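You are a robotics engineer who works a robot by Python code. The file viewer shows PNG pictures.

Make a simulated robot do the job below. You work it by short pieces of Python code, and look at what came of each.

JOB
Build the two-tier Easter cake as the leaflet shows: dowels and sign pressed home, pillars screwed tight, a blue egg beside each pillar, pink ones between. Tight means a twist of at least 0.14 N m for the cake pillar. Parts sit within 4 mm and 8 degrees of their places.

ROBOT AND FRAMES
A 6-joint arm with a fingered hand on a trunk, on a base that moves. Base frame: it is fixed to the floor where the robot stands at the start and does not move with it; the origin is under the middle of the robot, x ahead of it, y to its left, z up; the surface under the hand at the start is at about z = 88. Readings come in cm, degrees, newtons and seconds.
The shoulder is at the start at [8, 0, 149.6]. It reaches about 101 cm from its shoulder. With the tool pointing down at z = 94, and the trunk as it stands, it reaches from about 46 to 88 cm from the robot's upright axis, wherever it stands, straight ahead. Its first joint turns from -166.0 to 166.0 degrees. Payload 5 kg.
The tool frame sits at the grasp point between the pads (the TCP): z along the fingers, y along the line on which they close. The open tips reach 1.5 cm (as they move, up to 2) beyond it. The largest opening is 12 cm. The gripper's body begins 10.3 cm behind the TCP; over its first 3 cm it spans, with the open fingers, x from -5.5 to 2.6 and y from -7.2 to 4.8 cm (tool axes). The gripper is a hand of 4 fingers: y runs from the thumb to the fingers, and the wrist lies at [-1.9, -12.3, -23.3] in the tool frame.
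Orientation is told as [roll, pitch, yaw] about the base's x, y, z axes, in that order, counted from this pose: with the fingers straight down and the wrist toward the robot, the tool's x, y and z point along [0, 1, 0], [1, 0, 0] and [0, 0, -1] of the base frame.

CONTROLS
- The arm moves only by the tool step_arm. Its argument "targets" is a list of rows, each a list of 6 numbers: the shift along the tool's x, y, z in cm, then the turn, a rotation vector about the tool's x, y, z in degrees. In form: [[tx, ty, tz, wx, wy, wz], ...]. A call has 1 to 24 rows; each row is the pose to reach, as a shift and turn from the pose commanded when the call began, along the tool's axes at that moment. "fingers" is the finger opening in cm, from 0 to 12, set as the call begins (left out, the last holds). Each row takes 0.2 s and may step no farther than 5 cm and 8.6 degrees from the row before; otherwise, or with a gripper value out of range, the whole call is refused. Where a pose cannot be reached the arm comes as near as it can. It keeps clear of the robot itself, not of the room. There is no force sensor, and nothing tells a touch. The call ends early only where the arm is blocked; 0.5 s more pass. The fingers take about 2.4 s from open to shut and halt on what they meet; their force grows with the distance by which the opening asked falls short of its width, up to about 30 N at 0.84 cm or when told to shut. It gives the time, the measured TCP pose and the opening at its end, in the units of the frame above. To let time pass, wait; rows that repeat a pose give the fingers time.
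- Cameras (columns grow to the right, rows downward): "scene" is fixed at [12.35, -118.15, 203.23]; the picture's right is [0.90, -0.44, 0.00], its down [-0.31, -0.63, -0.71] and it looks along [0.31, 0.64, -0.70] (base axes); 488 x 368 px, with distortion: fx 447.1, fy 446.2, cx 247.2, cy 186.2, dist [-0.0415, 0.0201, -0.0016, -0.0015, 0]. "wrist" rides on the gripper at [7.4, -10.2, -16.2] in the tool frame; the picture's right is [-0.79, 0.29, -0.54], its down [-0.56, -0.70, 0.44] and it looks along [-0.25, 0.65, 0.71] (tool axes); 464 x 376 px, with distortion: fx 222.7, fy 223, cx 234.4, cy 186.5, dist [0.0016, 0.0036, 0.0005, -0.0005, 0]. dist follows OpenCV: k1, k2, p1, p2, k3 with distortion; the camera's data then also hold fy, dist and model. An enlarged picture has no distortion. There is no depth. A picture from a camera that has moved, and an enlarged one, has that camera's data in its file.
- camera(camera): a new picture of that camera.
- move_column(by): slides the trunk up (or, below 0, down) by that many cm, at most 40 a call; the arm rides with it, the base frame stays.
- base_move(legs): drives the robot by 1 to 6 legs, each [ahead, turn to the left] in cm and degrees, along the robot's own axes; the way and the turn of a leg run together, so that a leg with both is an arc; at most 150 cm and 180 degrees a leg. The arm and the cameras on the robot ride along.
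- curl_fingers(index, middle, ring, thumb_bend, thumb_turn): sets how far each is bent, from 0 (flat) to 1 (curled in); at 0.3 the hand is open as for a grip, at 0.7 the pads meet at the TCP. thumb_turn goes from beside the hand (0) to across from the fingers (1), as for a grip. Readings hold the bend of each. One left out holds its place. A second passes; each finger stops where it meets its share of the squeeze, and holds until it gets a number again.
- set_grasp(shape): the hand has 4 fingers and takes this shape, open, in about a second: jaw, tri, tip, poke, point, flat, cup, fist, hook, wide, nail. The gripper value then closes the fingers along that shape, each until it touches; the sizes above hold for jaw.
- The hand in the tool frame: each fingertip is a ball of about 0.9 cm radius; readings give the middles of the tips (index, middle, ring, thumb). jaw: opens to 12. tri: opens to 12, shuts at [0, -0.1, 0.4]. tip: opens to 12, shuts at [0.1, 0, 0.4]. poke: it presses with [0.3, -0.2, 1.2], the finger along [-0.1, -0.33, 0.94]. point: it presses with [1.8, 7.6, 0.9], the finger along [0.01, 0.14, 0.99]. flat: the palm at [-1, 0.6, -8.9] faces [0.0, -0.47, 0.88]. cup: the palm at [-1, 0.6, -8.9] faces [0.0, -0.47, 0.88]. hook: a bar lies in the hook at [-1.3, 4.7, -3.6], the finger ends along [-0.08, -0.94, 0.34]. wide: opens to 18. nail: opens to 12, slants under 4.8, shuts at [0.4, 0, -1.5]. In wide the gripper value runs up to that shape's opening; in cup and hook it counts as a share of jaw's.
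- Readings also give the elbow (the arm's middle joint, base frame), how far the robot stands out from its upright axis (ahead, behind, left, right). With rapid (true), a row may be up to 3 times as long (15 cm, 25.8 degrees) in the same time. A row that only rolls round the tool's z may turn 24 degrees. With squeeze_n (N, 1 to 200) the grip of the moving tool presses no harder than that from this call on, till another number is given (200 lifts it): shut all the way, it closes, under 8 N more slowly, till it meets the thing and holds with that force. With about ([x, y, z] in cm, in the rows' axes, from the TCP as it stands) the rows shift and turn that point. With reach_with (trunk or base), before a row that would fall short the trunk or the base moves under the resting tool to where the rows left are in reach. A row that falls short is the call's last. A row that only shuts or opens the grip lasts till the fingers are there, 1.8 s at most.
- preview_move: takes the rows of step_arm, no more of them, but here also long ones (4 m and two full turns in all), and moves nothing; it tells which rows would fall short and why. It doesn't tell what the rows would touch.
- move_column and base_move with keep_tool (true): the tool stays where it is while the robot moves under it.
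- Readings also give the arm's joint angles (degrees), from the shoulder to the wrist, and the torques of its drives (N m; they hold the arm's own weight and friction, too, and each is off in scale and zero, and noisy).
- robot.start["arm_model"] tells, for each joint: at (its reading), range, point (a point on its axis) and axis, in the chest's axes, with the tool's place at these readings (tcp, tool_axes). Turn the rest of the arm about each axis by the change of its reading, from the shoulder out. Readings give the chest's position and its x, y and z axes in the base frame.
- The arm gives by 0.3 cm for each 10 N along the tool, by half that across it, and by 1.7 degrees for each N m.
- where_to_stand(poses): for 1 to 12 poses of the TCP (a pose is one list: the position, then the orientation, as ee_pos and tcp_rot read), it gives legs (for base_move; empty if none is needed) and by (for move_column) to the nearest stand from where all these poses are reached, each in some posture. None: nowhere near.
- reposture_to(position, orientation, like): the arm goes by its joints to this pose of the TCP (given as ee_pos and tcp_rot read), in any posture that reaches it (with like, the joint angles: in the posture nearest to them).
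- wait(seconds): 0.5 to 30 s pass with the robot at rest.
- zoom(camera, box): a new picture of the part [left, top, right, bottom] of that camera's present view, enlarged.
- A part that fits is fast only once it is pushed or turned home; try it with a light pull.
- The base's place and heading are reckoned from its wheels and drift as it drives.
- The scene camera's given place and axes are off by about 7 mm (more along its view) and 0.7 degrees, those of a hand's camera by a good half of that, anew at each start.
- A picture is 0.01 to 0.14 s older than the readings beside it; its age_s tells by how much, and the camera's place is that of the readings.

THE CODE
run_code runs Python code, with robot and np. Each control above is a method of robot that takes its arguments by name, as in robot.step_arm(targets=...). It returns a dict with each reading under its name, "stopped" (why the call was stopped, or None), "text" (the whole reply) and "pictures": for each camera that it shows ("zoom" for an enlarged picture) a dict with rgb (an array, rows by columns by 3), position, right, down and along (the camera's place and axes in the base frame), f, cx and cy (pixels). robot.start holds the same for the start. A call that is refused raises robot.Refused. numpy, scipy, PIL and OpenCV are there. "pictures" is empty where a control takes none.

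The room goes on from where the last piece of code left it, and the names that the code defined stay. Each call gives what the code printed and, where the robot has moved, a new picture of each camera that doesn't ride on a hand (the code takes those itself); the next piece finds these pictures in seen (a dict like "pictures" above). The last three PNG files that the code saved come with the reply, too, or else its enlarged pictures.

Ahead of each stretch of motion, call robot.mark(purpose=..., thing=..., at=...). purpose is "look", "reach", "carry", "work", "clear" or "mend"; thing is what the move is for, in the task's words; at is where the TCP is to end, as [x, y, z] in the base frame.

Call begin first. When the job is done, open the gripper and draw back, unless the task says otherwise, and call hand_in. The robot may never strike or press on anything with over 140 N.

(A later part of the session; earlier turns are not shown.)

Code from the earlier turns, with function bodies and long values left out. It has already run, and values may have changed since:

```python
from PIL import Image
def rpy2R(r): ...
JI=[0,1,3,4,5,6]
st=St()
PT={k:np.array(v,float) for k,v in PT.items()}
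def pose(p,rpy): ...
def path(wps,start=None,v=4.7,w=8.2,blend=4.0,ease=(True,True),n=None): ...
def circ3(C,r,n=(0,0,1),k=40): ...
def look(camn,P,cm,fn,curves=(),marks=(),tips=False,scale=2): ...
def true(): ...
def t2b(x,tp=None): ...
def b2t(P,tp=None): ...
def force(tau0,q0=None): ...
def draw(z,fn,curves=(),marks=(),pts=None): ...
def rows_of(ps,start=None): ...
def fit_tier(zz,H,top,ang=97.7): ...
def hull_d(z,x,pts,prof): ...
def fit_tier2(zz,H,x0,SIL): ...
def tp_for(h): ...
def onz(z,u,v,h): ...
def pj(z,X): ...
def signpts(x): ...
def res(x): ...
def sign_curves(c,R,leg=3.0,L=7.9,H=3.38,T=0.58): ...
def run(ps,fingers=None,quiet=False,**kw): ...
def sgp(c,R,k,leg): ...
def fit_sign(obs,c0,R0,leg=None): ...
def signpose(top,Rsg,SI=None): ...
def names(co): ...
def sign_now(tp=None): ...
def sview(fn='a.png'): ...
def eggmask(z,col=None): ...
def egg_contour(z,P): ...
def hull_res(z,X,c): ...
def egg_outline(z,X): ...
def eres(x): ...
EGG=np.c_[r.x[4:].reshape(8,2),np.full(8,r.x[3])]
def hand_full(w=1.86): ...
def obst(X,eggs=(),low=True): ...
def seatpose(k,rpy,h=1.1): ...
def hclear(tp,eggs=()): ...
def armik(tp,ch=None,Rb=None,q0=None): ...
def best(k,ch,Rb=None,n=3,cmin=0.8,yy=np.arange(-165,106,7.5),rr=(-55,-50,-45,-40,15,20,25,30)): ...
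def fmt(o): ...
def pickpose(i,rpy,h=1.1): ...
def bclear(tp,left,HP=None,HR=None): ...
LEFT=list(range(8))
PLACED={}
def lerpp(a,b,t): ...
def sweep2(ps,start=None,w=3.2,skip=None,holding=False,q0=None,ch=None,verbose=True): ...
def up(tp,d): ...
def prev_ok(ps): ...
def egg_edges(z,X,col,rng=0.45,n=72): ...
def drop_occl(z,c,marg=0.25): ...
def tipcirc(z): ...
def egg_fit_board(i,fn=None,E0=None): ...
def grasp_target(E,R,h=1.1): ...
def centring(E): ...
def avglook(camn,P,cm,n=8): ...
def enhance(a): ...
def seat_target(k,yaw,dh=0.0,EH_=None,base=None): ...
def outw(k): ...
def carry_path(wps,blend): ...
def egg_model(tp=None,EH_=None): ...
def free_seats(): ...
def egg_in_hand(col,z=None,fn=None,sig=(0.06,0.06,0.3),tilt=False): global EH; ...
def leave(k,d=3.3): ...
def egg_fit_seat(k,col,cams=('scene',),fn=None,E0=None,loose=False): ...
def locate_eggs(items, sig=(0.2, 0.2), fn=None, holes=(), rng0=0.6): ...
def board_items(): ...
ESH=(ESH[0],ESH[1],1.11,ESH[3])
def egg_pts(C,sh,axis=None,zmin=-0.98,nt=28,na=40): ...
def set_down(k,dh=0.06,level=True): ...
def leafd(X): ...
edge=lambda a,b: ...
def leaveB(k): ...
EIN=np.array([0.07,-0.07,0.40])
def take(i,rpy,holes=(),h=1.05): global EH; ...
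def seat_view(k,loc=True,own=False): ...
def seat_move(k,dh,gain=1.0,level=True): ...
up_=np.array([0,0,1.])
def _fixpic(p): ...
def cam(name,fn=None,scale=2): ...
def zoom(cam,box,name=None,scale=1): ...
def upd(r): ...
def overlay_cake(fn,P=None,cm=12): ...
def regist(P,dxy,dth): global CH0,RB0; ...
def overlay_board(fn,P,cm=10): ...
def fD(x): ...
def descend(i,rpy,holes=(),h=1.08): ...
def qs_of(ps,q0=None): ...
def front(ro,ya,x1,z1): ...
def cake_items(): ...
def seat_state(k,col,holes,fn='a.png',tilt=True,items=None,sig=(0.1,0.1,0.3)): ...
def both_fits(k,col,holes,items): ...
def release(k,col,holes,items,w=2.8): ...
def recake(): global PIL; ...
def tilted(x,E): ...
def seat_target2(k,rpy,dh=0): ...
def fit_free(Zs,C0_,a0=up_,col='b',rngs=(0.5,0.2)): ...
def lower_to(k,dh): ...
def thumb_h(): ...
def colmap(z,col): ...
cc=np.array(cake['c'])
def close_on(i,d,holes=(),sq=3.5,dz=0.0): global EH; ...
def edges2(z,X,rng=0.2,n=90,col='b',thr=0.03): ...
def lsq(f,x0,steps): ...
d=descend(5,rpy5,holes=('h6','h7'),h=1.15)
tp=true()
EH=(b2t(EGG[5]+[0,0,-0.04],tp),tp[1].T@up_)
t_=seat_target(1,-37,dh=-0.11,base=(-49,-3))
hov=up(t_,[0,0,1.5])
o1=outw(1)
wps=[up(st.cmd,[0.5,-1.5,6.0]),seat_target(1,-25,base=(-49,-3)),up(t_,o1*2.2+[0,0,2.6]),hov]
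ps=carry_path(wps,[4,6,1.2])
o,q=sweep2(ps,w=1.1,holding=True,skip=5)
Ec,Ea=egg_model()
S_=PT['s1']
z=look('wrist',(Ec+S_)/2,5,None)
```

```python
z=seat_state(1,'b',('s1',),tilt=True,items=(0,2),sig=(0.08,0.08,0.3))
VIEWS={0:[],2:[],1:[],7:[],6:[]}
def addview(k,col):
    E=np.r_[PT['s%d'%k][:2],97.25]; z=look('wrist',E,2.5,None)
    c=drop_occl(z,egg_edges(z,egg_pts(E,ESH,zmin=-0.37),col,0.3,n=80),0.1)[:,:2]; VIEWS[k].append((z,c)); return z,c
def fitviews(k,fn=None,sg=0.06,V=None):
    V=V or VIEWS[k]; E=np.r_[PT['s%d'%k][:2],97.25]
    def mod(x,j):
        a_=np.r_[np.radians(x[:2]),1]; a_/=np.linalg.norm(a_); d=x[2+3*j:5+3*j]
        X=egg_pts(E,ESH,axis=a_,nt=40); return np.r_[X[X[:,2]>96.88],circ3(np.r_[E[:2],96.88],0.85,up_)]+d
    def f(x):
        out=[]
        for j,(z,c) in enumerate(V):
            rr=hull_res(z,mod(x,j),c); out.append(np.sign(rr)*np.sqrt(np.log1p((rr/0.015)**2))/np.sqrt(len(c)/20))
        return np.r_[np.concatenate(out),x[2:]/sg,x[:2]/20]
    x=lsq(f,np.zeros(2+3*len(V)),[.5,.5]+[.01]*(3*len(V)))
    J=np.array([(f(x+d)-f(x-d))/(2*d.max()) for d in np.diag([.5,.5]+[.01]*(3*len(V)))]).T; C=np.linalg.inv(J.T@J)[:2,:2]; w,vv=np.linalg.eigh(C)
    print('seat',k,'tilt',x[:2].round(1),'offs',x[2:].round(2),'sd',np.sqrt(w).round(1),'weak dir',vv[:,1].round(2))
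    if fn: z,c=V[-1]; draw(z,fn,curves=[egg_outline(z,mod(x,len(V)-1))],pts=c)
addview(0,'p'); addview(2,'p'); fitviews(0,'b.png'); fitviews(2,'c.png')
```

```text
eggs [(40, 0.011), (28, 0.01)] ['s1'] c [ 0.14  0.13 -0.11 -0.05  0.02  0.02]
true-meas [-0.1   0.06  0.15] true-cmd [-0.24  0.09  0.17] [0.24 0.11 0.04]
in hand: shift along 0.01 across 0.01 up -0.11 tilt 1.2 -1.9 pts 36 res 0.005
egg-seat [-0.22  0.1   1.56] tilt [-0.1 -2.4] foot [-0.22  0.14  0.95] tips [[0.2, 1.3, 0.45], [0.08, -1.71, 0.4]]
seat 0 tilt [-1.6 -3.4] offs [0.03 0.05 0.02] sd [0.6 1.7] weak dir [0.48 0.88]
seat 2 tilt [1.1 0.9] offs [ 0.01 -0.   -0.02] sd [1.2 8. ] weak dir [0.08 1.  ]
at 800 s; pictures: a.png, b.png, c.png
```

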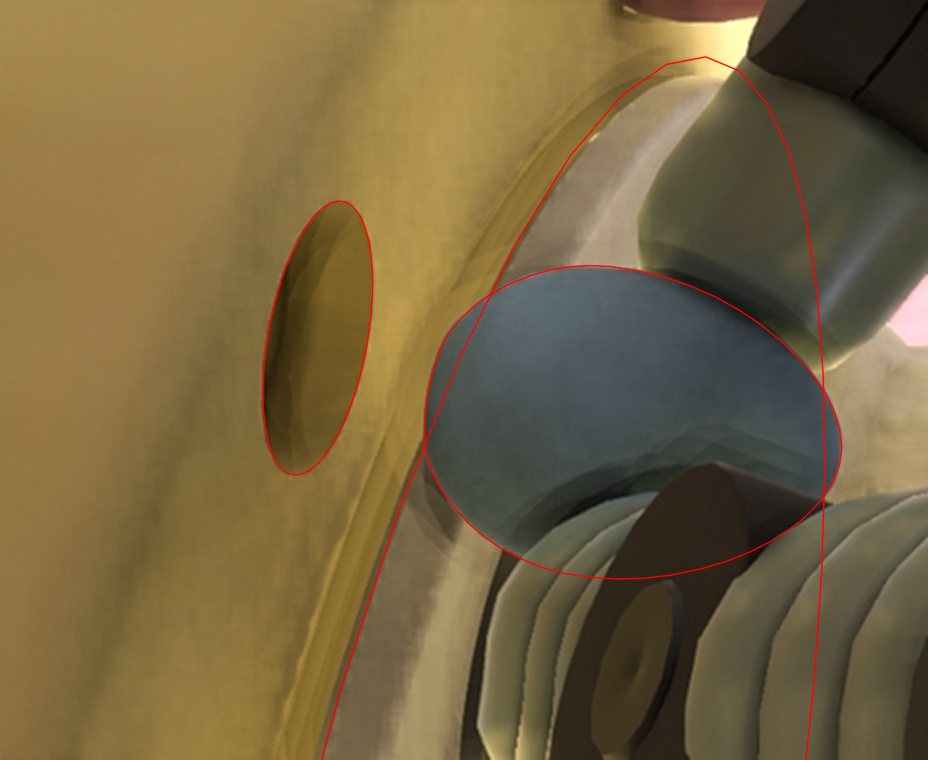

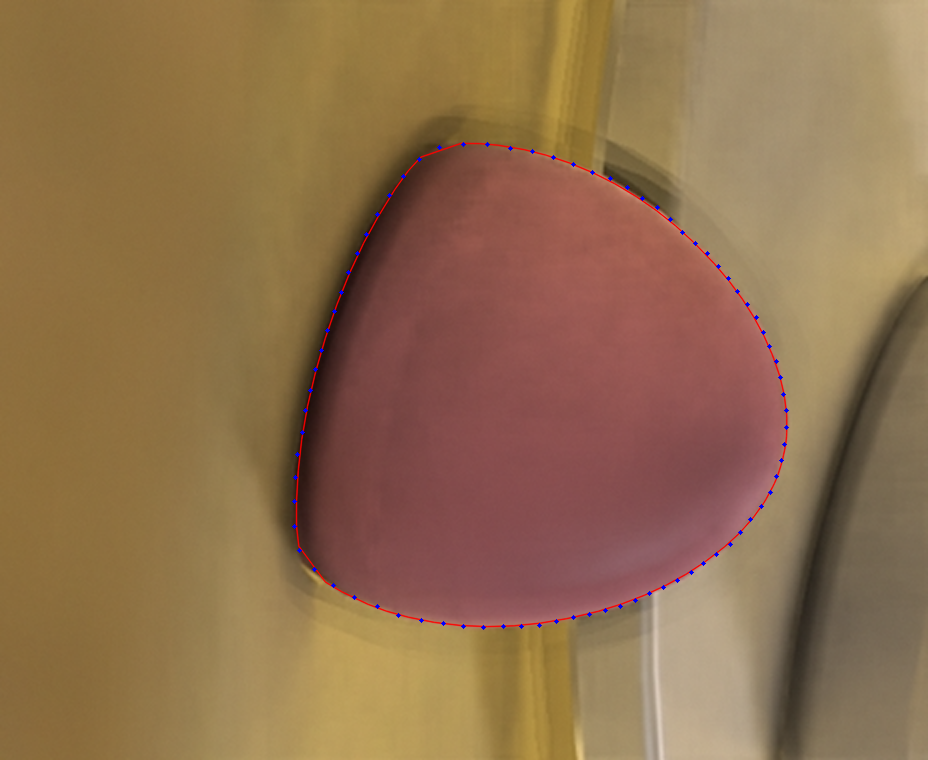

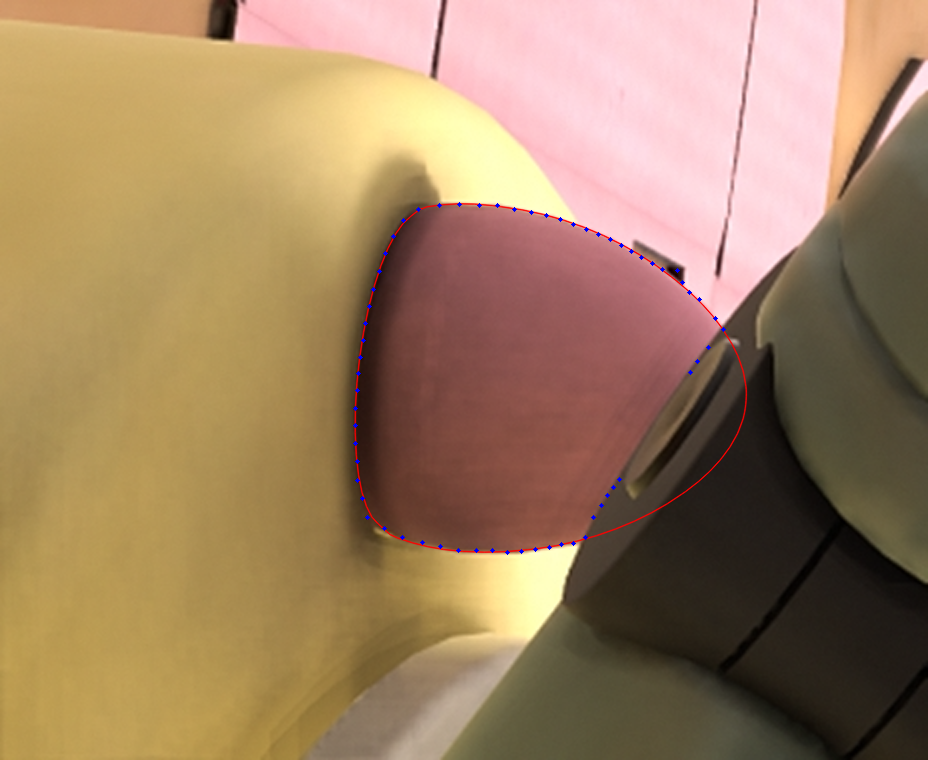

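```python
tauA=np.array(st.last['joint torques'])[JI]
lower_to(1,0.38); print(force(tauA))
z=seat_state(1,'b',('s1',),tilt=True,items=(0,2),sig=(0.06,0.06,0.3)); print(thumb_h())
addview(0,'p'); addview(2,'p'); fitviews(0); fitviews(2,'c.png')
```

```text
t 800.9 pos [62.52, -60.336, 98.7] rot [-48.8, -2.5, -36.75] w 0.89 | err [-0.11  0.01  0.08] [0.2  0.17 0.26]
   tips [[0.2, 1.3, 0.45], [-1.07, -0.39, -6.32], [-3.27, -0.7, -7.31], [0.02, -1.72, 0.33]] q [-13.5, 25.6, 0.0, 71.5, -60.4, -95.2, 24.7] tau [-0.66, 21.49, 2.34, 8.89, -1.3, -0.08, 0.19]
[ 1.1 -0.4 -0. ]
eggs [(40, 0.006)] [] c [ 0.09  0.11  0.   -0.01  0.01 -0.01]
true-meas [-0.11  0.12  0.09] true-cmd [-0.22  0.13  0.17] [0.22 0.07 0.08]
in hand: shift along -0.01 across -0.01 up 0.00 tilt -0.2 0.5 pts 27 res 0.005
egg-seat [0.01 0.02 0.39] tilt [ 0.  -1.9] foot [ 0.    0.06 -0.22] tips [[0.2, 1.3, 0.45], [0.02, -1.72, 0.33]]
[np.float64(1.52), np.float64(1.6)]
seat 0 tilt [-1.6 -3.5] offs [ 0.03  0.04  0.02  0.02  0.05 -0.  ] sd [0.4 1.1] weak dir [0.49 0.87]
seat 2 tilt [1.1 1. ] offs [ 0.01 -0.   -0.02 -0.    0.   -0.04] sd [1.1 7.5] weak dir [0.06 1.  ]
at 801 s; pictures: scene, a.png, c.png
```

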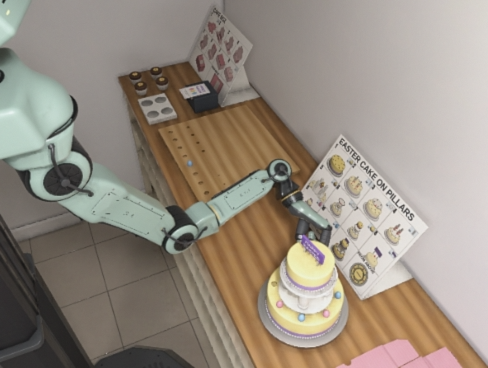

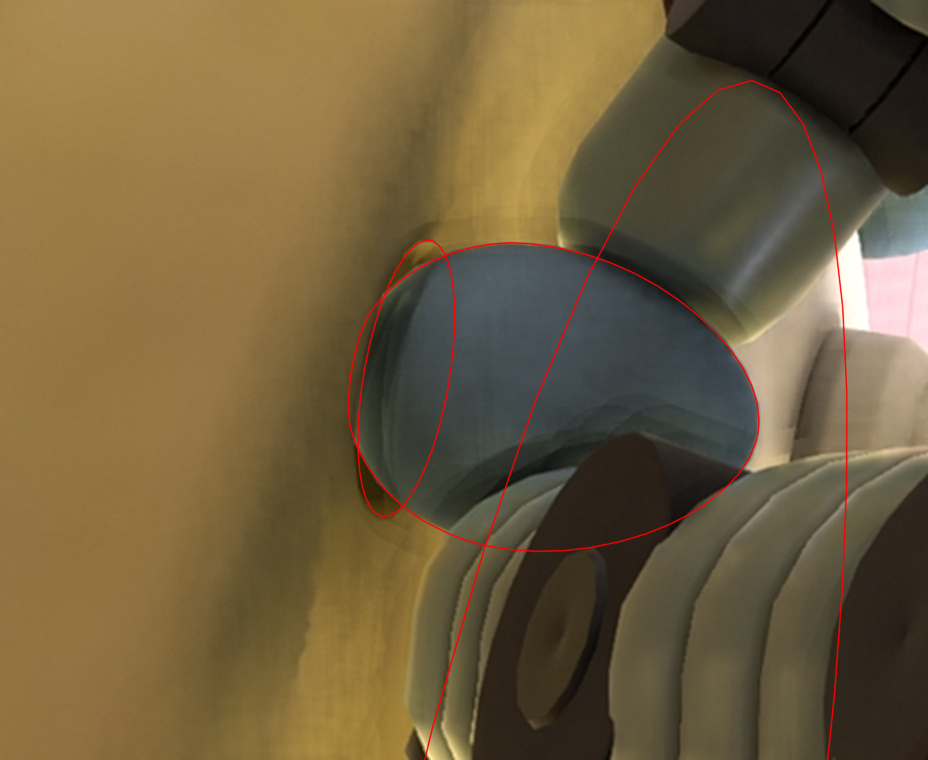

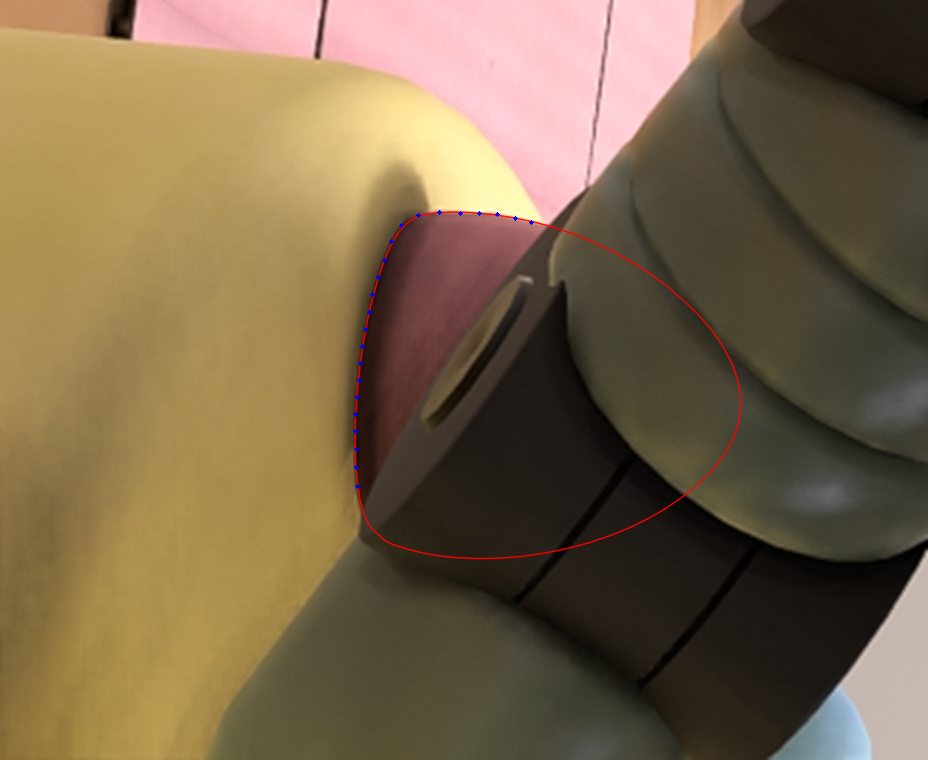

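```python
tauA=np.array(st.last['joint torques'])[JI]
a1=up(st.cmd,[0,0,-0.2]); a2=up(st.cmd,[0,0,-0.33]); run([a1,a2,a2]); print(force(tauA))
z=seat_state(1,'b',(),tilt=True,items=(0,),sig=(0.06,0.06,0.3)); print(thumb_h())
```

```text
t 801.9 pos [62.581, -60.147, 98.26] rot [-48.8, -2.5, -36.75] w 0.99 | err [-0.05  0.2  -0.03] [0.2  0.17 0.26]
   tips [[0.2, 1.3, 0.45], [-1.07, -0.39, -6.32], [-3.28, -0.71, -7.18], [0.02, -1.72, 0.33]] q [-13.5, 25.7, 0.0, 70.8, -60.4, -94.9, 25.2] tau [-0.62, 21.16, 2.23, 8.29, -1.39, 0.13, 0.23]
[-0.8  0.8  0.7]
eggs [(40, 0.009)] [] c [ 0.13  0.16 -0.02 -0.02  0.01 -0.01]
true-meas [-0.15 -0.    0.16] true-cmd [-0.2   0.2   0.14] [0.26 0.03 0.01]
in hand: shift along -0.04 across -0.03 up 0.03 tilt 0.5 3.2 pts 26 res 0.004
egg-seat [-0.02  0.09  0.05] tilt [2.3 0.3] foot [-0.06  0.08 -0.56] tips [[0.2, 1.3, 0.45], [0.02, -1.72, 0.33]]
[np.float64(1.16), np.float64(1.23)]
at 802 s; pictures: scene, a.png
```

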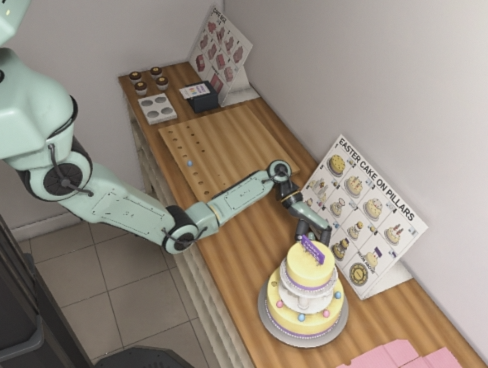

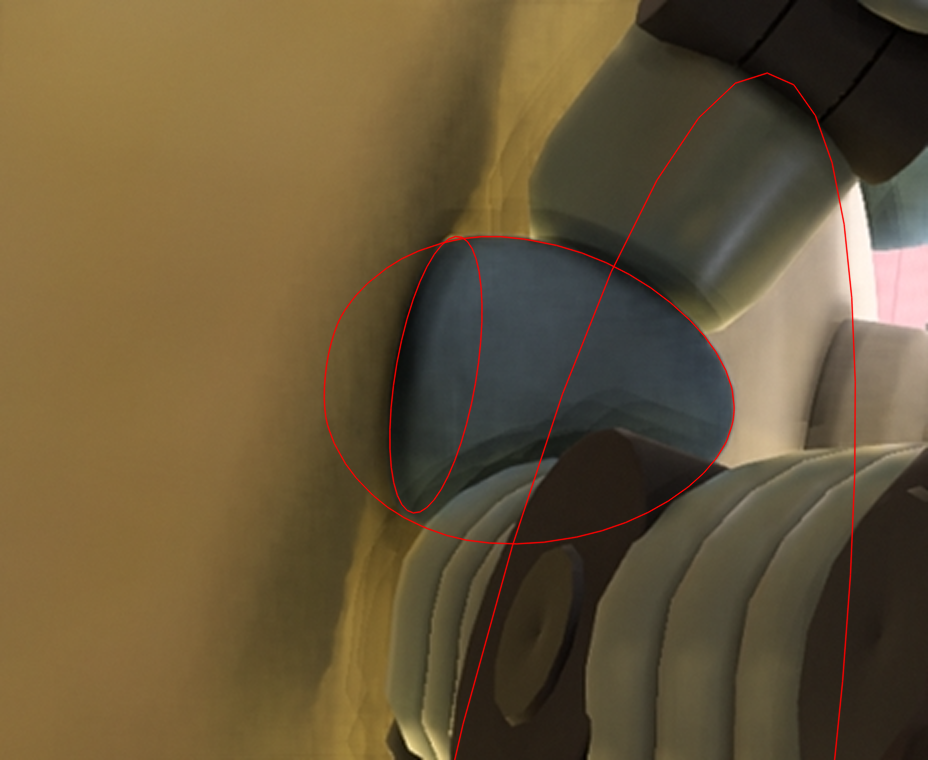

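```python
release(1,'b',(),(0,),w=2.7)
addview(1,'b'); fitviews(1,'a.png')
p0,w1=leaveB(1)
for yaw in (35,40,45,50):
    pk=pickpose(4,[-49,-3,yaw],h=1.15); o,q=sweep2([pk],start=up(pk,[0,0,2]),w=3.2,skip=4,q0=np.array([-70,50,12,-62,-80,56.]))
    print(bclear(pk,[],*hand_full(3.2)))
```

```text
t 803.6 pos [62.581, -60.157, 98.27] rot [-48.8, -2.5, -36.75] w 2.61 | err [-0.05  0.19 -0.02] [0.2  0.17 0.26]
   tips [[0.11, 2.24, 0.47], [-1.16, -0.39, -5.71], [-3.39, -0.8, -6.56], [-0.01, -2.47, 0.48]] q [-13.5, 25.6, 0.0, 70.9, -60.4, -94.9, 25.2] tau [-0.78, 22.37, 1.65, 7.75, -1.44, 0.16, 0.33]
force change [-0.5 -0.3 -0.2]
eggs [(40, 0.006)] [] c [ 0.13  0.2   0.04 -0.02  0.01 -0.01]
true-meas [-0.19 -0.06  0.15] true-cmd [-0.23  0.13  0.13] [0.26 0.03 0.01]
seat 1 tilt [-0.1 -1. ] offs [-0.05  0.01 -0.01] sd [0.9 3.7] weak dir [0.14 0.99]
rows 1 cake 1.4@0 board 1.4@0 ikerr 0.02 margin 29@0 arm 46.3 maxdq 19 elbow z 121 q [-73.  41.  31. -64. -72.  41.]
1.3904357400700462
rows 1 cake 1.4@0 board 1.4@0 ikerr 0.00 margin 40@0 arm 44.8 maxdq 30 elbow z 119 q [-73.  35.  42. -63. -70.  34.]
1.3904357400700462
rows 1 cake 1.4@0 board 1.4@0 ikerr 0.00 margin 48@0 arm 43.7 maxdq 38 elbow z 117 q [-72.  31.  50. -62. -67.  28.]
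1.3904357400700462
rows 1 cake 1.4@0 board 1.4@0 ikerr 0.00 margin 52@0 arm 42.5 maxdq 44 elbow z 115 q [-72.  27.  56. -60. -63.  22.]
1.3904357400700462
at 804 s; pictures: scene, b.png, a.png
```

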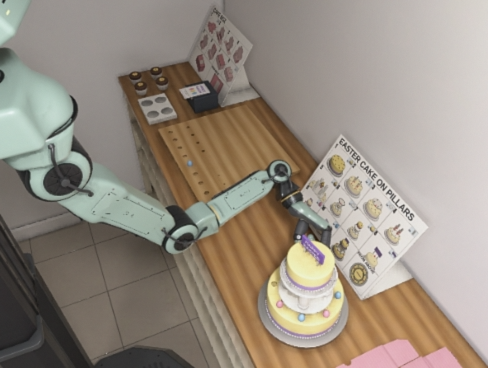

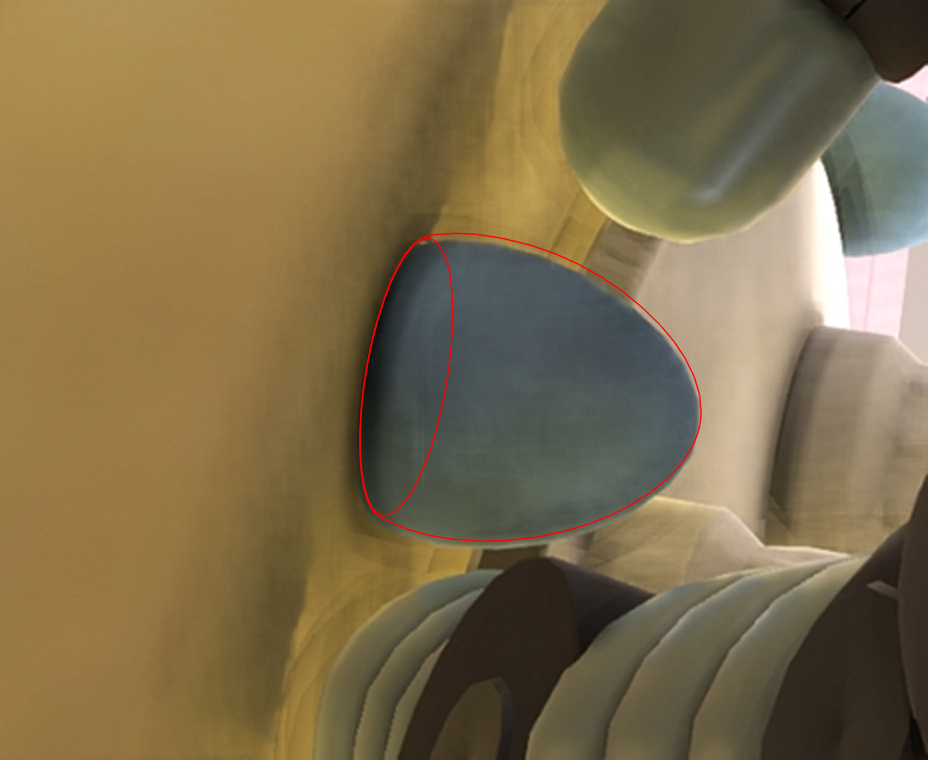

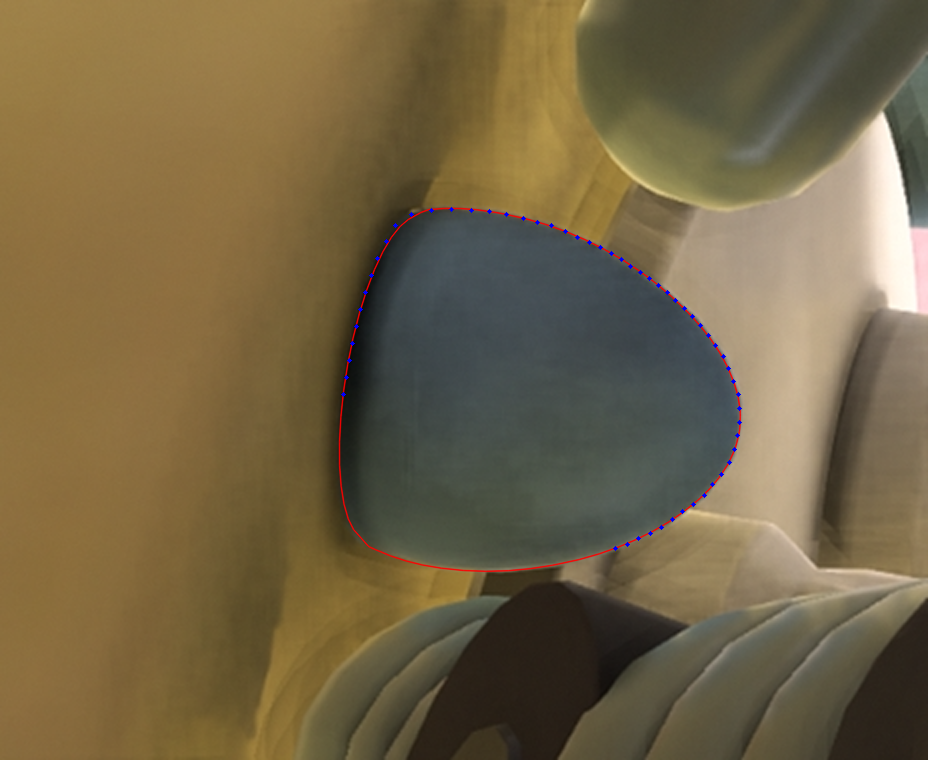

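```python
rpy4=[-49,-3,42]; pk=pickpose(4,rpy4,h=1.15); hov=up(pk,[0,0,2.6])
p0,w1=leaveB(1)
wps=[w1,pose([58,-35,101.5],[-49,-3,-10]),pose([49,-4,97.5],[-49,-3,36]),hov]
ps=p0+path(wps,start=p0[-1],ease=(False,True),blend=[2.5,8,3])
o,q=sweep2(ps,w=2.7,skip=None); print(o[:,0].round(1),o[:,1].round(1),qs_of(ps)[:,1].min(),prev_ok(ps))
for p in ps[:7]: print(p[0].round(1),t2b([7.4,-10.2,-16.2],p).round(1))
for yaw in (48,52,55):
    t_=seat_target(7,yaw,dh=-0.11,base=(-49,-3))
    o,q=sweep2([up(t_,[0,0,1.4]),t_],start=up(t_,[0,0,1.5]),w=2.7,q0=np.array([-30,0,110,-50,-60,-20.]))
```

```text
rows 17 cake -0.1@0 board 1.4@16 ikerr 0.01 margin 15@6 arm 13.8 maxdq 8 elbow z 113 q [-72.  32.  53. -61. -72.  26.]
every row is in reach
[-0.1 -0.1  1.3  4.6  7.8 11.6 13.  12.8 12.4 11.9  9.8  9.2  8.6  8.
  6.9  5.   4. ] [99.  99.  99.  99.  99.  99.  99.  99.  10.9 10.3  9.8  9.2  8.6  8.
  5.2  2.4  1.4] 20.784469537606107 True
[ 62.9 -60.   99. ] [ 64.9 -40.1 103.6]
[ 63.2 -59.7  99.7] [ 65.2 -39.8 104.3]
[ 65.3 -55.9 101.2] [ 66.9 -36.  105.7]
[ 64.  -51.5 101.3] [ 63.8 -31.5 105.9]
[ 62.4 -47.2 101.4] [ 60.3 -27.3 105.9]
[ 60.8 -42.8 101.4] [ 56.8 -23.2 106. ]
[ 59.3 -38.4 101.4] [ 53.3 -19.3 105.9]
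rows 2 cake 0.9@0 board 99.0@0 ikerr 0.00 margin 21@0 arm 15.6 maxdq 84 elbow z 110 q [ 24. -19. 124.  35. -54. -97.]
rows 2 cake 1.0@0 board 99.0@0 ikerr 0.00 margin 22@0 arm 15.4 maxdq 89 elbow z 110 q [  27.  -18.  123.   40.  -59. -103.]
rows 2 cake 1.0@0 board 99.0@0 ikerr 0.00 margin 22@0 arm 15.1 maxdq 92 elbow z 110 q [  29.  -17.  123.   43.  -62. -107.]
at 804 s; pictures: scene
```

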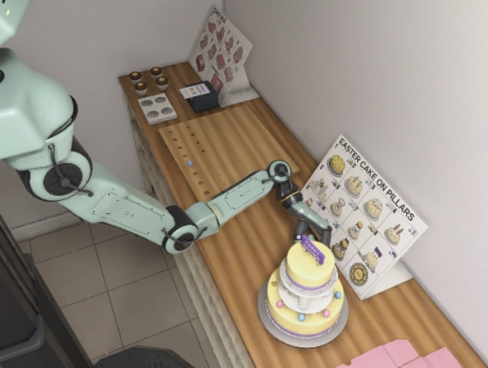

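```python
HP,HR=hand_full(2.7); X0=egg_pts(PLACED[1],ESH,nt=40)
for tp in [st.cmd]+ps[:3]:
    X=tp[0]+np.array([-0.2,0.13,0.13])+HP@tp[1].T
    D=np.linalg.norm(X[:,None]-X0[None],axis=2).min(1)-HR; j=D.argmin()
    Do=obst(X,list(PLACED.values()))-HR; jo=Do.argmin()
    print('egg',D[j].round(2),HP[j].round(1),HR[j],'| obst',Do[jo].round(2),HP[jo].round(1),HR[jo])
for yaw in (44,48,52,56):
    t_=seat_target(7,yaw,dh=-0.11,base=(-49,-3))
    P=[ps[3],ps[8],up(t_,[-2,6,3]),up(t_,[0,0,1.5]),t_]
    r=robot.preview_move(targets=rows_of(P)); print(yaw,r['text'][:400])
```

```text
egg 0.24 [ 0.  -2.2  0.4] 1.0 | obst 0.12 [ 0.  -2.2  0.4] 1.0
egg 0.49 [ 0.  -2.2  0.4] 1.0 | obst 0.12 [ 0.  -2.2  0.4] 1.0
egg 0.93 [ 0.  -2.2  0.4] 1.0 | obst 0.41 [ 0.  -2.2  0.4] 1.0
egg 4.49 [0.  2.2 0.5] 0.95 | obst 3.99 [0.  2.2 0.5] 0.95
44 would fall short: row 3, 4, 5 (row 3: the arm would meet the robot's body; short by 8.6 cm and 15.0 degrees; the last pose is in reach with the trunk moved by -10.0 cm; with reach_with the robot looks for a place from which the rows are in reach)
fingertips at the last pose, as now bent (base frame): [[52.3, -59.9, 98.2], [47.6, -59.3, 103.1], [47.8, -60.3, 105.3], [49.0, -63.1, 98.0]]
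48 would fall short: row 3, 4, 5 (row 3: the arm would meet the robot's body; short by 9.2 cm and 17.0 degrees; the last pose is in reach with the trunk moved by -10.0 cm; with reach_with the robot looks for a place from which the rows are in reach)
fingertips at the last pose, as now bent (base frame): [[52.2, -59.7, 98.2], [47.5, -59.5, 103.1], [47.7, -60.4, 105.3], [49.2, -63.2, 98.0]]
52 would fall short: row 3, 4, 5 (row 3: the arm would meet the robot's body; short by 9.7 cm and 19.0 degrees; the last pose is in reach with the trunk moved by -10.0 cm; with reach_with the robot looks for a place from which the rows are in reach)
fingertips at the last pose, as now bent (base frame): [[52.1, -59.6, 98.2], [47.3, -59.7, 103.1], [47.7, -60.6, 105.3], [49.3, -63.2, 98.0]]
56 would fall short: row 3, 4, 5 (row 3: the arm would meet the robot's body; short by 10.2 cm and 22.0 degrees; the last pose is in reach with the trunk moved by -5.0 cm; with reach_with the robot looks for a place from which the rows are in reach)
fingertips at the last pose, as now bent (base frame): [[52.0, -59.5, 98.2], [47.2, -59.9, 103.1], [47.6, -60.8, 105.3], [49.4, -63.3, 98.0]]
at 804 s; pictures: scene
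```

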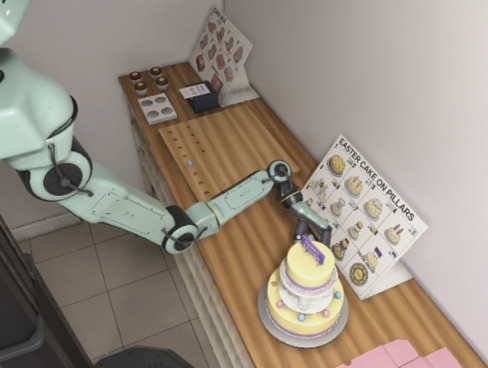

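```python
ch=np.array(st.last['chest position']); Rb=np.array(st.last['chest axes']).T
EH_sv=EH
for ro in (16,20,26):
  for yaw in (-116,-122,-128,-134):
    R=rpy2R([ro,1,yaw]); t_=(np.r_[PT['s7'][:2],96.88+1.27]-R@EIN,R)
    o,q=sweep2([up(t_,[0,0,1.4]),t_],start=up(t_,[0,0,1.5]),w=2.7,q0=np.array([0,10,90,0,-90,60.]),verbose=False)
    P=[ps[3],pose([50,-45,103],[ro,0,-70]),up(t_,[-2,2,3]),up(t_,[0,0,1.5]),t_]
    r=robot.preview_move(targets=rows_of(P)); print(ro,yaw,o[:,0].round(1),o[:,2].round(2),o[:,3].round(0),o[:,4].round(1),q.round(0),r['text'].split('\n')[0][:150])
```

```text
16 -116 [1.3 1.3] [1.27 0.28] [0. 0.] [12.  11.4] [  -6.    5.  110.  -43. -115.  106.] would fall short: row 3, 4 (row 3: joint 5 at its end (1 is at the shoulder); short by 7.3 cm and 24.0 degrees; another posture of the arm reaches the
16 -122 [1.7 1.7] [3.3 2.3] [0. 0.] [11.6 11.1] [  -7.    7.  108.  -44. -115.  111.] would fall short: row 3, 4, 5 (row 3: joint 5 at its end (1 is at the shoulder); short by 9.0 cm and 34.0 degrees; the last pose is in reach with the 
16 -128 [1.7 1.7] [5.33 4.3 ] [0. 0.] [11.3 10.8] [  -7.    9.  105.  -44. -115.  116.] would fall short: row 3, 4, 5 (row 3: joint 5 at its end (1 is at the shoulder); short by 10.0 cm and 41.0 degrees; no clear posture reaches the last 
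16 -134 [1.3 1.3] [7.33 6.27] [0. 0.] [11.  10.5] [  -6.   11.  103.  -43. -115.  121.] would fall short: row 3, 4, 5 (row 3: joint 5 at its end (1 is at the shoulder); short by 10.7 cm and 50.0 degrees; no clear posture reaches the last 
20 -116 [1.5 1.5] [0. 0.] [1. 2.] [12.8 12.2] [  -8.    3.  112.  -44. -113.  109.] would fall short: row 3 (row 3: joint 5 at its end (1 is at the shoulder); short by 4.3 cm and 14.0 degrees; another posture of the arm reaches the la
20 -122 [1.7 1.7] [1.73 0.77] [0. 0.] [12.5 11.8] [  -8.    5.  109.  -45. -115.  114.] would fall short: row 3, 4, 5 (row 3: joint 5 at its end (1 is at the shoulder); short by 6.3 cm and 24.0 degrees; the last pose is in reach with the 
20 -128 [1.9 1.9] [3.83 2.84] [0. 0.] [12.2 11.5] [  -8.    8.  106.  -45. -115.  119.] would fall short: row 3, 4, 5 (row 3: joint 5 at its end (1 is at the shoulder); short by 8.0 cm and 34.0 degrees; the last pose is in reach with the 
20 -134 [1.7 1.7] [5.9  4.88] [0. 0.] [11.9 11.2] [  -8.   10.  104.  -45. -115.  124.] would fall short: row 3, 4, 5 (row 3: joint 5 at its end (1 is at the shoulder); short by 9.1 cm and 42.0 degrees; no clear posture reaches the last p
26 -116 [1.4 1.4] [0.01 0.  ] [5. 7.] [13.9 13.4] [  -9.    0.  113.  -46. -108.  115.] every row is in reach
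26 -122 [1.7 1.7] [0. 0.] [1. 3.] [13.6 13. ] [ -10.    3.  110.  -47. -112.  119.] would fall short: row 3 (row 3: joint 5 at its end (1 is at the shoulder); short by 2.9 cm and 11.0 degrees; another posture of the arm reaches the la
26 -128 [1.9 1.9] [1.61 0.7 ] [0. 0.] [13.2 12.6] [ -10.    5.  108.  -48. -115.  124.] would fall short: row 3, 4, 5 (row 3: joint 5 at its end (1 is at the shoulder); short by 5.3 cm and 23.0 degrees; the last pose is in reach with the 
26 -134 [1.7 1.7] [3.8  2.86] [0. 0.] [12.9 12.3] [ -10.    7.  105.  -48. -115.  129.] would fall short: row 3, 4, 5 (row 3: joint 5 at its end (1 is at the shoulder); short by 6.6 cm and 31.0 degrees; the last pose is in reach with the
at 804 s; pictures: scene
```

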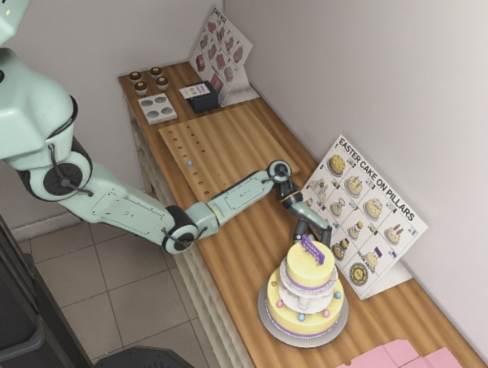

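```python
for dz in (8,12,16):
    print('dz',dz)
    for yaw in (48,52,56):
        t_=seat_target(7,yaw,dh=-0.11,base=(-49,-3))
        o,q=sweep2([up(t_,[0,0,1.4]),t_],start=up(t_,[0,0,1.5]),w=2.7,q0=np.array([20,-10,120,40,-60,-100.]),ch=ch-[0,0,dz],verbose=False)
        P=[ps[3],ps[8],up(t_,[-1.5,1.2,3+dz]),up(t_,[0,0,1.5+dz]),up(t_,[0,0,dz])]
        r=robot.preview_move(targets=rows_of(P)); print(yaw,o[:,0].round(1),o[:,3].round(0),o[:,4].round(1),o[:,6].round(0),q.round(0),r['text'].split('\n')[0][:150])
    pk=pickpose(4,[-49,-3,42],h=1.15); o,q=sweep2([pk],start=up(pk,[0,0,2]),w=3.2,skip=4,q0=np.array([-70,50,12,-62,-80,56.]),ch=ch-[0,0,dz])
print(st.last['chest position'],st.last.get('elbow'),[k for k in st.last])
```

```text
dz 8
48 [0.9 0.9] [10. 12.] [15.9 15.6] [101. 101.] [ 24. -16. 135.  30. -67. -88.] would fall short: row 3, 4, 5 (row 3: the arm would meet the robot's body; short by 9.3 cm and 14.0 degrees; another posture of the arm reaches the la
52 [1. 1.] [11. 12.] [15.6 15.4] [101. 101.] [ 27. -15. 135.  36. -70. -93.] would fall short: row 3, 4, 5 (row 3: the arm would meet the robot's body; short by 10.1 cm and 16.0 degrees; another posture of the arm reaches the l
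56 [1.  1.1] [12. 13.] [15.3 15.1] [101. 101.] [ 30. -14. 134.  40. -74. -98.] would fall short: row 3, 4, 5 (row 3: the arm would meet the robot's body; short by 10.8 cm and 20.0 degrees; another posture of the arm reaches the l
rows 1 cake 1.4@0 board 1.4@0 ikerr 0.00 margin 38@0 arm 41.4 maxdq 52 elbow z 109 q [-72.  31.  64. -58. -77.  17.]
dz 12
48 [0.9 0.9] [5. 7.] [15.9 15.6] [97. 97.] [ 24. -13. 140.  29. -74. -83.] every row is in reach
52 [1. 1.] [6. 7.] [15.6 15.4] [97. 97.] [ 27. -12. 140.  34. -77. -88.] every row is in reach
56 [1.  1.1] [7. 9.] [15.3 15.1] [97. 97.] [ 30. -10. 138.  39. -80. -92.] every row is in reach
rows 1 cake 1.4@0 board 1.4@0 ikerr 0.01 margin 35@0 arm 40.1 maxdq 58 elbow z 105 q [-72.  31.  70. -57. -80.  11.]
dz 16
48 [0.9 0.9] [1. 2.] [15.9 15.6] [93. 93.] [ 24.  -8. 145.  28. -82. -79.] would fall short: row 3, 4, 5 (row 3: joint 3 at its end (1 is at the shoulder); short by 7.6 cm and 11.0 degrees; another posture of the arm reaches 
52 [1. 1.] [2. 3.] [15.6 15.4] [93. 93.] [ 27.  -7. 144.  33. -84. -83.] would fall short: row 3, 4 (row 3: joint 3 at its end (1 is at the shoulder); short by 7.8 cm and 12.0 degrees; another posture of the arm reaches the
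56 [1.  1.1] [3. 4.] [15.3 15.1] [93. 93.] [ 30.  -6. 143.  39. -87. -87.] would fall short: row 3, 4 (row 3: joint 3 at its end (1 is at the shoulder); short by 8.2 cm and 13.0 degrees; another posture of the arm reaches the
rows 1 cake 1.4@0 board 1.4@0 ikerr 0.00 margin 31@0 arm 39.2 maxdq 64 elbow z 101 q [-72.  32.  76. -56. -84.   6.]
[-0.3599104180966864, -49.823584755311686, 149.57] [28.7, -45.93, 114.33] ['stopped', 'text', 'clock', 'ee_pos', 'tcp_rot', 'gripper_width', 'shape', 'bend', 'fingertips', 'joint angles', 'joint torques', 'elbow', "joints allow a turn about the tool's z of", 'trunk travel left (down, up)', 'robot x, y, heading', 'stands out', 'chest position', 'chest axes', 'pictures']
at 804 s; pictures: scene
```

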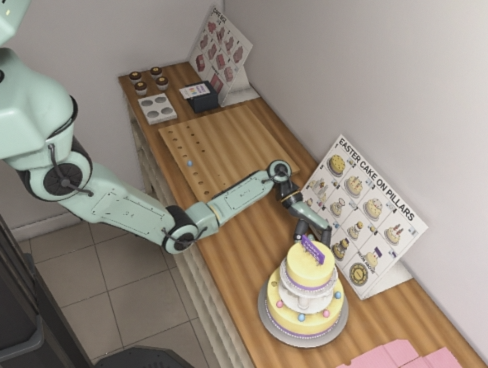

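```python
for ro in (28,32,36,40):
  for yaw in (-118,-122,-126):
    R=rpy2R([ro,1,yaw]); t_=(np.r_[PT['s7'][:2],96.88+1.27]-R@EIN,R)
    o,q=sweep2([up(t_,[0,0,1.4]),t_],start=up(t_,[0,0,1.5]),w=2.7,q0=np.array([0,10,90,0,-90,60.]),verbose=False)
    P=[ps[3],pose([50,-45,103],[ro,0,-70]),up(t_,[-1,0.5,2.2]),up(t_,[0,0,1.5]),t_]
    r=robot.preview_move(targets=rows_of(P)); print(ro,yaw,o[:,0].round(1),o[:,2].round(2),o[:,3].round(0),o[:,4].round(1),q.round(0),r['text'].split('\n')[0][:90])
for ro in (32,36):
  for yaw in (-30,-45,-60,-75):
    pk=pickpose(4,[ro,1,yaw],h=1.25); o,q=sweep2([pk],start=up(pk,[0,0,2]),w=3.2,skip=4,q0=np.array([-70,40,40,-20,-80,90.]))
```

```text
28 -118 [1.5 1.5] [0. 0.] [5. 7.] [14.2 13.7] [ -10.    0.  113.  -47. -108.  118.] every row is in reach
28 -122 [1.7 1.7] [0. 0.] [2. 4.] [14.  13.4] [ -10.    2.  111.  -48. -111.  121.] every row is in reach
28 -126 [1.8 1.8] [0.14 0.  ] [0. 1.] [13.7 13.2] [ -11.    3.  109.  -48. -114.  124.] would fall short: row 3 (row 3: joint 5 at its end (1 is at the shoulder); short by 1.5 cm
32 -118 [1.5 1.5] [0. 0.] [ 8. 10.] [14.9 14.5] [ -11.   -2.  113.  -49. -105.  122.] every row is in reach
32 -122 [1.7 1.7] [0. 0.] [5. 7.] [14.7 14.3] [ -12.   -0.  111.  -50. -108.  125.] every row is in reach
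32 -126 [1.8 1.8] [0. 0.] [2. 4.] [14.5 14. ] [ -12.    2.  109.  -50. -111.  128.] every row is in reach
36 -118 [1.5 1.5] [0. 0.] [11. 12.] [15.7 15.3] [ -13.   -4.  113.  -51. -103.  126.] every row is in reach
36 -122 [1.6 1.6] [0. 0.] [8. 9.] [15.5 15.1] [ -13.   -2.  111.  -51. -106.  129.] every row is in reach
36 -126 [1.8 1.8] [0. 0.] [5. 6.] [15.3 14.9] [ -14.    0.  109.  -52. -109.  132.] every row is in reach
40 -118 [1.5 1.5] [0. 0.] [14. 15.] [16.5 16.2] [ -14.   -5.  113.  -53. -100.  131.] every row is in reach
40 -122 [1.6 1.6] [0. 0.] [10. 12.] [16.3 16. ] [ -15.   -3.  111.  -53. -103.  133.] every row is in reach
40 -126 [1.8 1.8] [0. 0.] [7. 8.] [16.  15.8] [ -15.   -1.  109.  -54. -107.  136.] every row is in reach
rows 1 cake 1.7@0 board 1.7@0 ikerr 0.00 margin 46@0 arm 14.0 maxdq 35 elbow z 112 q [-65.  18.  75. -41. -69. 110.]
rows 1 cake 1.7@0 board 1.7@0 ikerr 0.00 margin 35@0 arm 40.4 maxdq 37 elbow z 114 q [-68.  24.  66. -46. -80. 127.]
rows 1 cake 1.7@0 board 1.7@0 ikerr 0.02 margin 27@0 arm 43.4 maxdq 52 elbow z 118 q [-70.  33.  51. -47. -88. 142.]
rows 1 cake 1.7@0 board 1.7@0 ikerr 0.01 margin 9@0 arm 14.0 maxdq 73 elbow z 125 q [-70.  48.  22. -44. -89. 163.]
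rows 1 cake 1.4@0 board 1.4@0 ikerr 0.01 margin 49@0 arm 13.0 maxdq 36 elbow z 112 q [-65.  16.  76. -42. -66. 114.]
rows 1 cake 1.4@0 board 1.4@0 ikerr 0.01 margin 38@0 arm 40.0 maxdq 40 elbow z 113 q [-69.  23.  67. -48. -77. 130.]
rows 1 cake 1.4@0 board 1.4@0 ikerr 0.00 margin 26@0 arm 43.3 maxdq 56 elbow z 117 q [-71.  31.  52. -49. -86. 146.]
rows 1 cake 1.4@0 board 1.4@0 ikerr 0.01 margin 6@0 arm 13.0 maxdq 76 elbow z 124 q [-71.  47.  23. -47. -88. 166.]
at 804 s; pictures: scene
```

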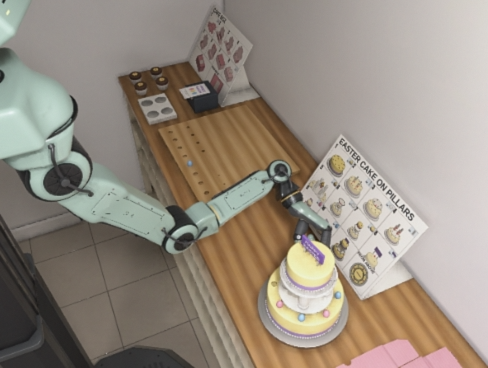

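```python
rpy4=[32,2,-56]; pk=pickpose(4,rpy4,h=1.27); hov=up(pk,[0,0,2.6])
p0,w1=leaveB(1); w1=up(w1,[0.3,0.3,1.0])
pa=p0+path([w1],start=p0[-1],ease=(False,True))
pb=path([pose([59,-40,103],[-28,-2,-40]),pose([49.5,-5,98],[26,1,-54]),hov],start=w1,blend=[8,3])
ps=pa+pb
o,q=sweep2(ps,w=2.9); print(len(pa),o[:,0].round(1),o[:,1].round(1),qs_of(ps)[:,1].min(),prev_ok(ps))
```

```text
rows 19 cake -0.0@0 board 1.6@18 ikerr 0.01 margin 2@9 arm 13.8 maxdq 11 elbow z 113 q [-69.  29.  62. -46. -89. 134.]
every row is in reach
4 [-0.   0.   0.8  3.   5.2  6.2  9.1 12.7 14.6 14.2 13.6 13.  10.9 10.3
  9.7  9.1  7.6  5.4  4.3] [99.  99.  99.  99.  99.  99.  99.  99.  99.  99.  12.1 11.5 10.9 10.3
  9.7  7.8  4.3  2.   1.6] 21.717151618895112 True
at 804 s; pictures: scene
```

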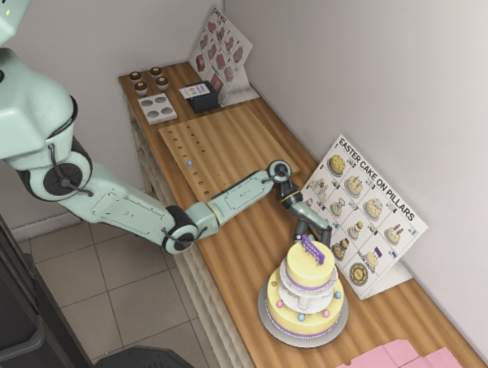

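```python
pb=path([pose([58,-40,102],[-25,-2,-34]),pose([49.5,-5,98],[26,1,-52]),hov],start=w1,blend=[8,3])
o,q=sweep2(pa+pb,w=2.9); ok=prev_ok(pa+pb)
if ok and o[:,3].min()>3:
    run(pa)
    locate_eggs([it for it,kk in zip(cake_items(),PLACED) if kk in (0,1,2)],holes=(),rng0=0.6,sig=(0.25,0.15))
    addview(0,'p'); addview(2,'p'); addview(1,'b'); fitviews(0); fitviews(1); fitviews(2,'c.png')
    robot.mark(purpose='reach',thing='blue egg',at=pk[0].round(1).tolist())
    run(pb+[pb[-1]],fingers=3.2)
    locate_eggs(board_items(),rng0=0.8,holes=('h5','h6','e4','e3'),fn='b.png'); centring(EGG[4])
    z=look('wrist',EGG[4]+[0,0,0.5],5,None); draw(z,'a.png',curves=[egg_outline(z,egg_pts(EGG[i],ESH,zmin=-0.48)) for i in LEFT]+tipcirc(z))
```

```text
rows 19 cake -0.0@0 board 1.6@18 ikerr 0.01 margin 6@9 arm 13.8 maxdq 11 elbow z 112 q [-69.  29.  62. -46. -89. 134.]
every row is in reach
t 804.9 pos [66.005, -55.873, 102.31] rot [-48.8, -2.6, -36.95] w 2.61 | err [-0.09  0.31  0.02] [0.14 0.09 0.06]
   tips [[0.11, 2.24, 0.47], [-1.14, -0.47, -5.56], [-3.39, -0.8, -6.56], [-0.01, -2.47, 0.48]] q [-16.9, 33.1, 0.0, 65.1, -60.9, -98.8, 25.4] tau [-0.08, 23.05, 1.74, 8.94, -1.42, 0.13, 0.22]
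eggs [(40, 0.01), (39, 0.008), (38, 0.014)] [] c [ 0.21  0.04 -0.14 -0.07  0.07  0.01]
true-meas [-0.08  0.03  0.19] true-cmd [-0.17  0.33  0.21] [ 0.1   0.16 -0.1 ]
seat 0 tilt [-2.4 -4.5] offs [ 0.03  0.04  0.02  0.02  0.04 -0.01  0.03  0.05  0.  ] sd [0.4 1.4] weak dir [0.48 0.88]
seat 1 tilt [-0.6 -3.4] offs [-0.05 -0.   -0.02 -0.01  0.04  0.01] sd [0.5 1.1] weak dir [0.08 1.  ]
seat 2 tilt [-0.  -3.4] offs [ 0.01 -0.   -0.02 -0.    0.01 -0.03  0.    0.01 -0.01] sd [0.5 0.9] weak dir [-0.25  0.97]
t 808.4 pos [48.23, 1.068, 94.11] rot [32.0, 2.0, -56.15] w 3.06 | err [0.21 0.12 0.09] [ 0.   -0.   -0.15]
   tips [[0.06, 2.5, 0.56], [-1.07, -0.33, -5.44], [-3.39, -0.8, -6.56], [0.0, -2.6, 0.41]] q [-69.3, 29.6, 0.0, 62.3, -45.6, -89.1, 134.0] tau [0.03, 21.94, 2.53, 8.66, -1.15, 0.0, 0.08]
eggs [(16, 0.022)] ['e4', 'e3'] c [-0.02 -0.   -0.01 -0.04 -0.05 -0.13]
true-meas [-0.18 -0.02  0.01] true-cmd [0.03 0.09 0.1 ] [-0.04  0.17  0.04]
pinch middle - egg: along -0.04 across 0.09; balls over board 3.74 4.02
at 808 s; pictures: scene, c.png, b.png, a.png
```

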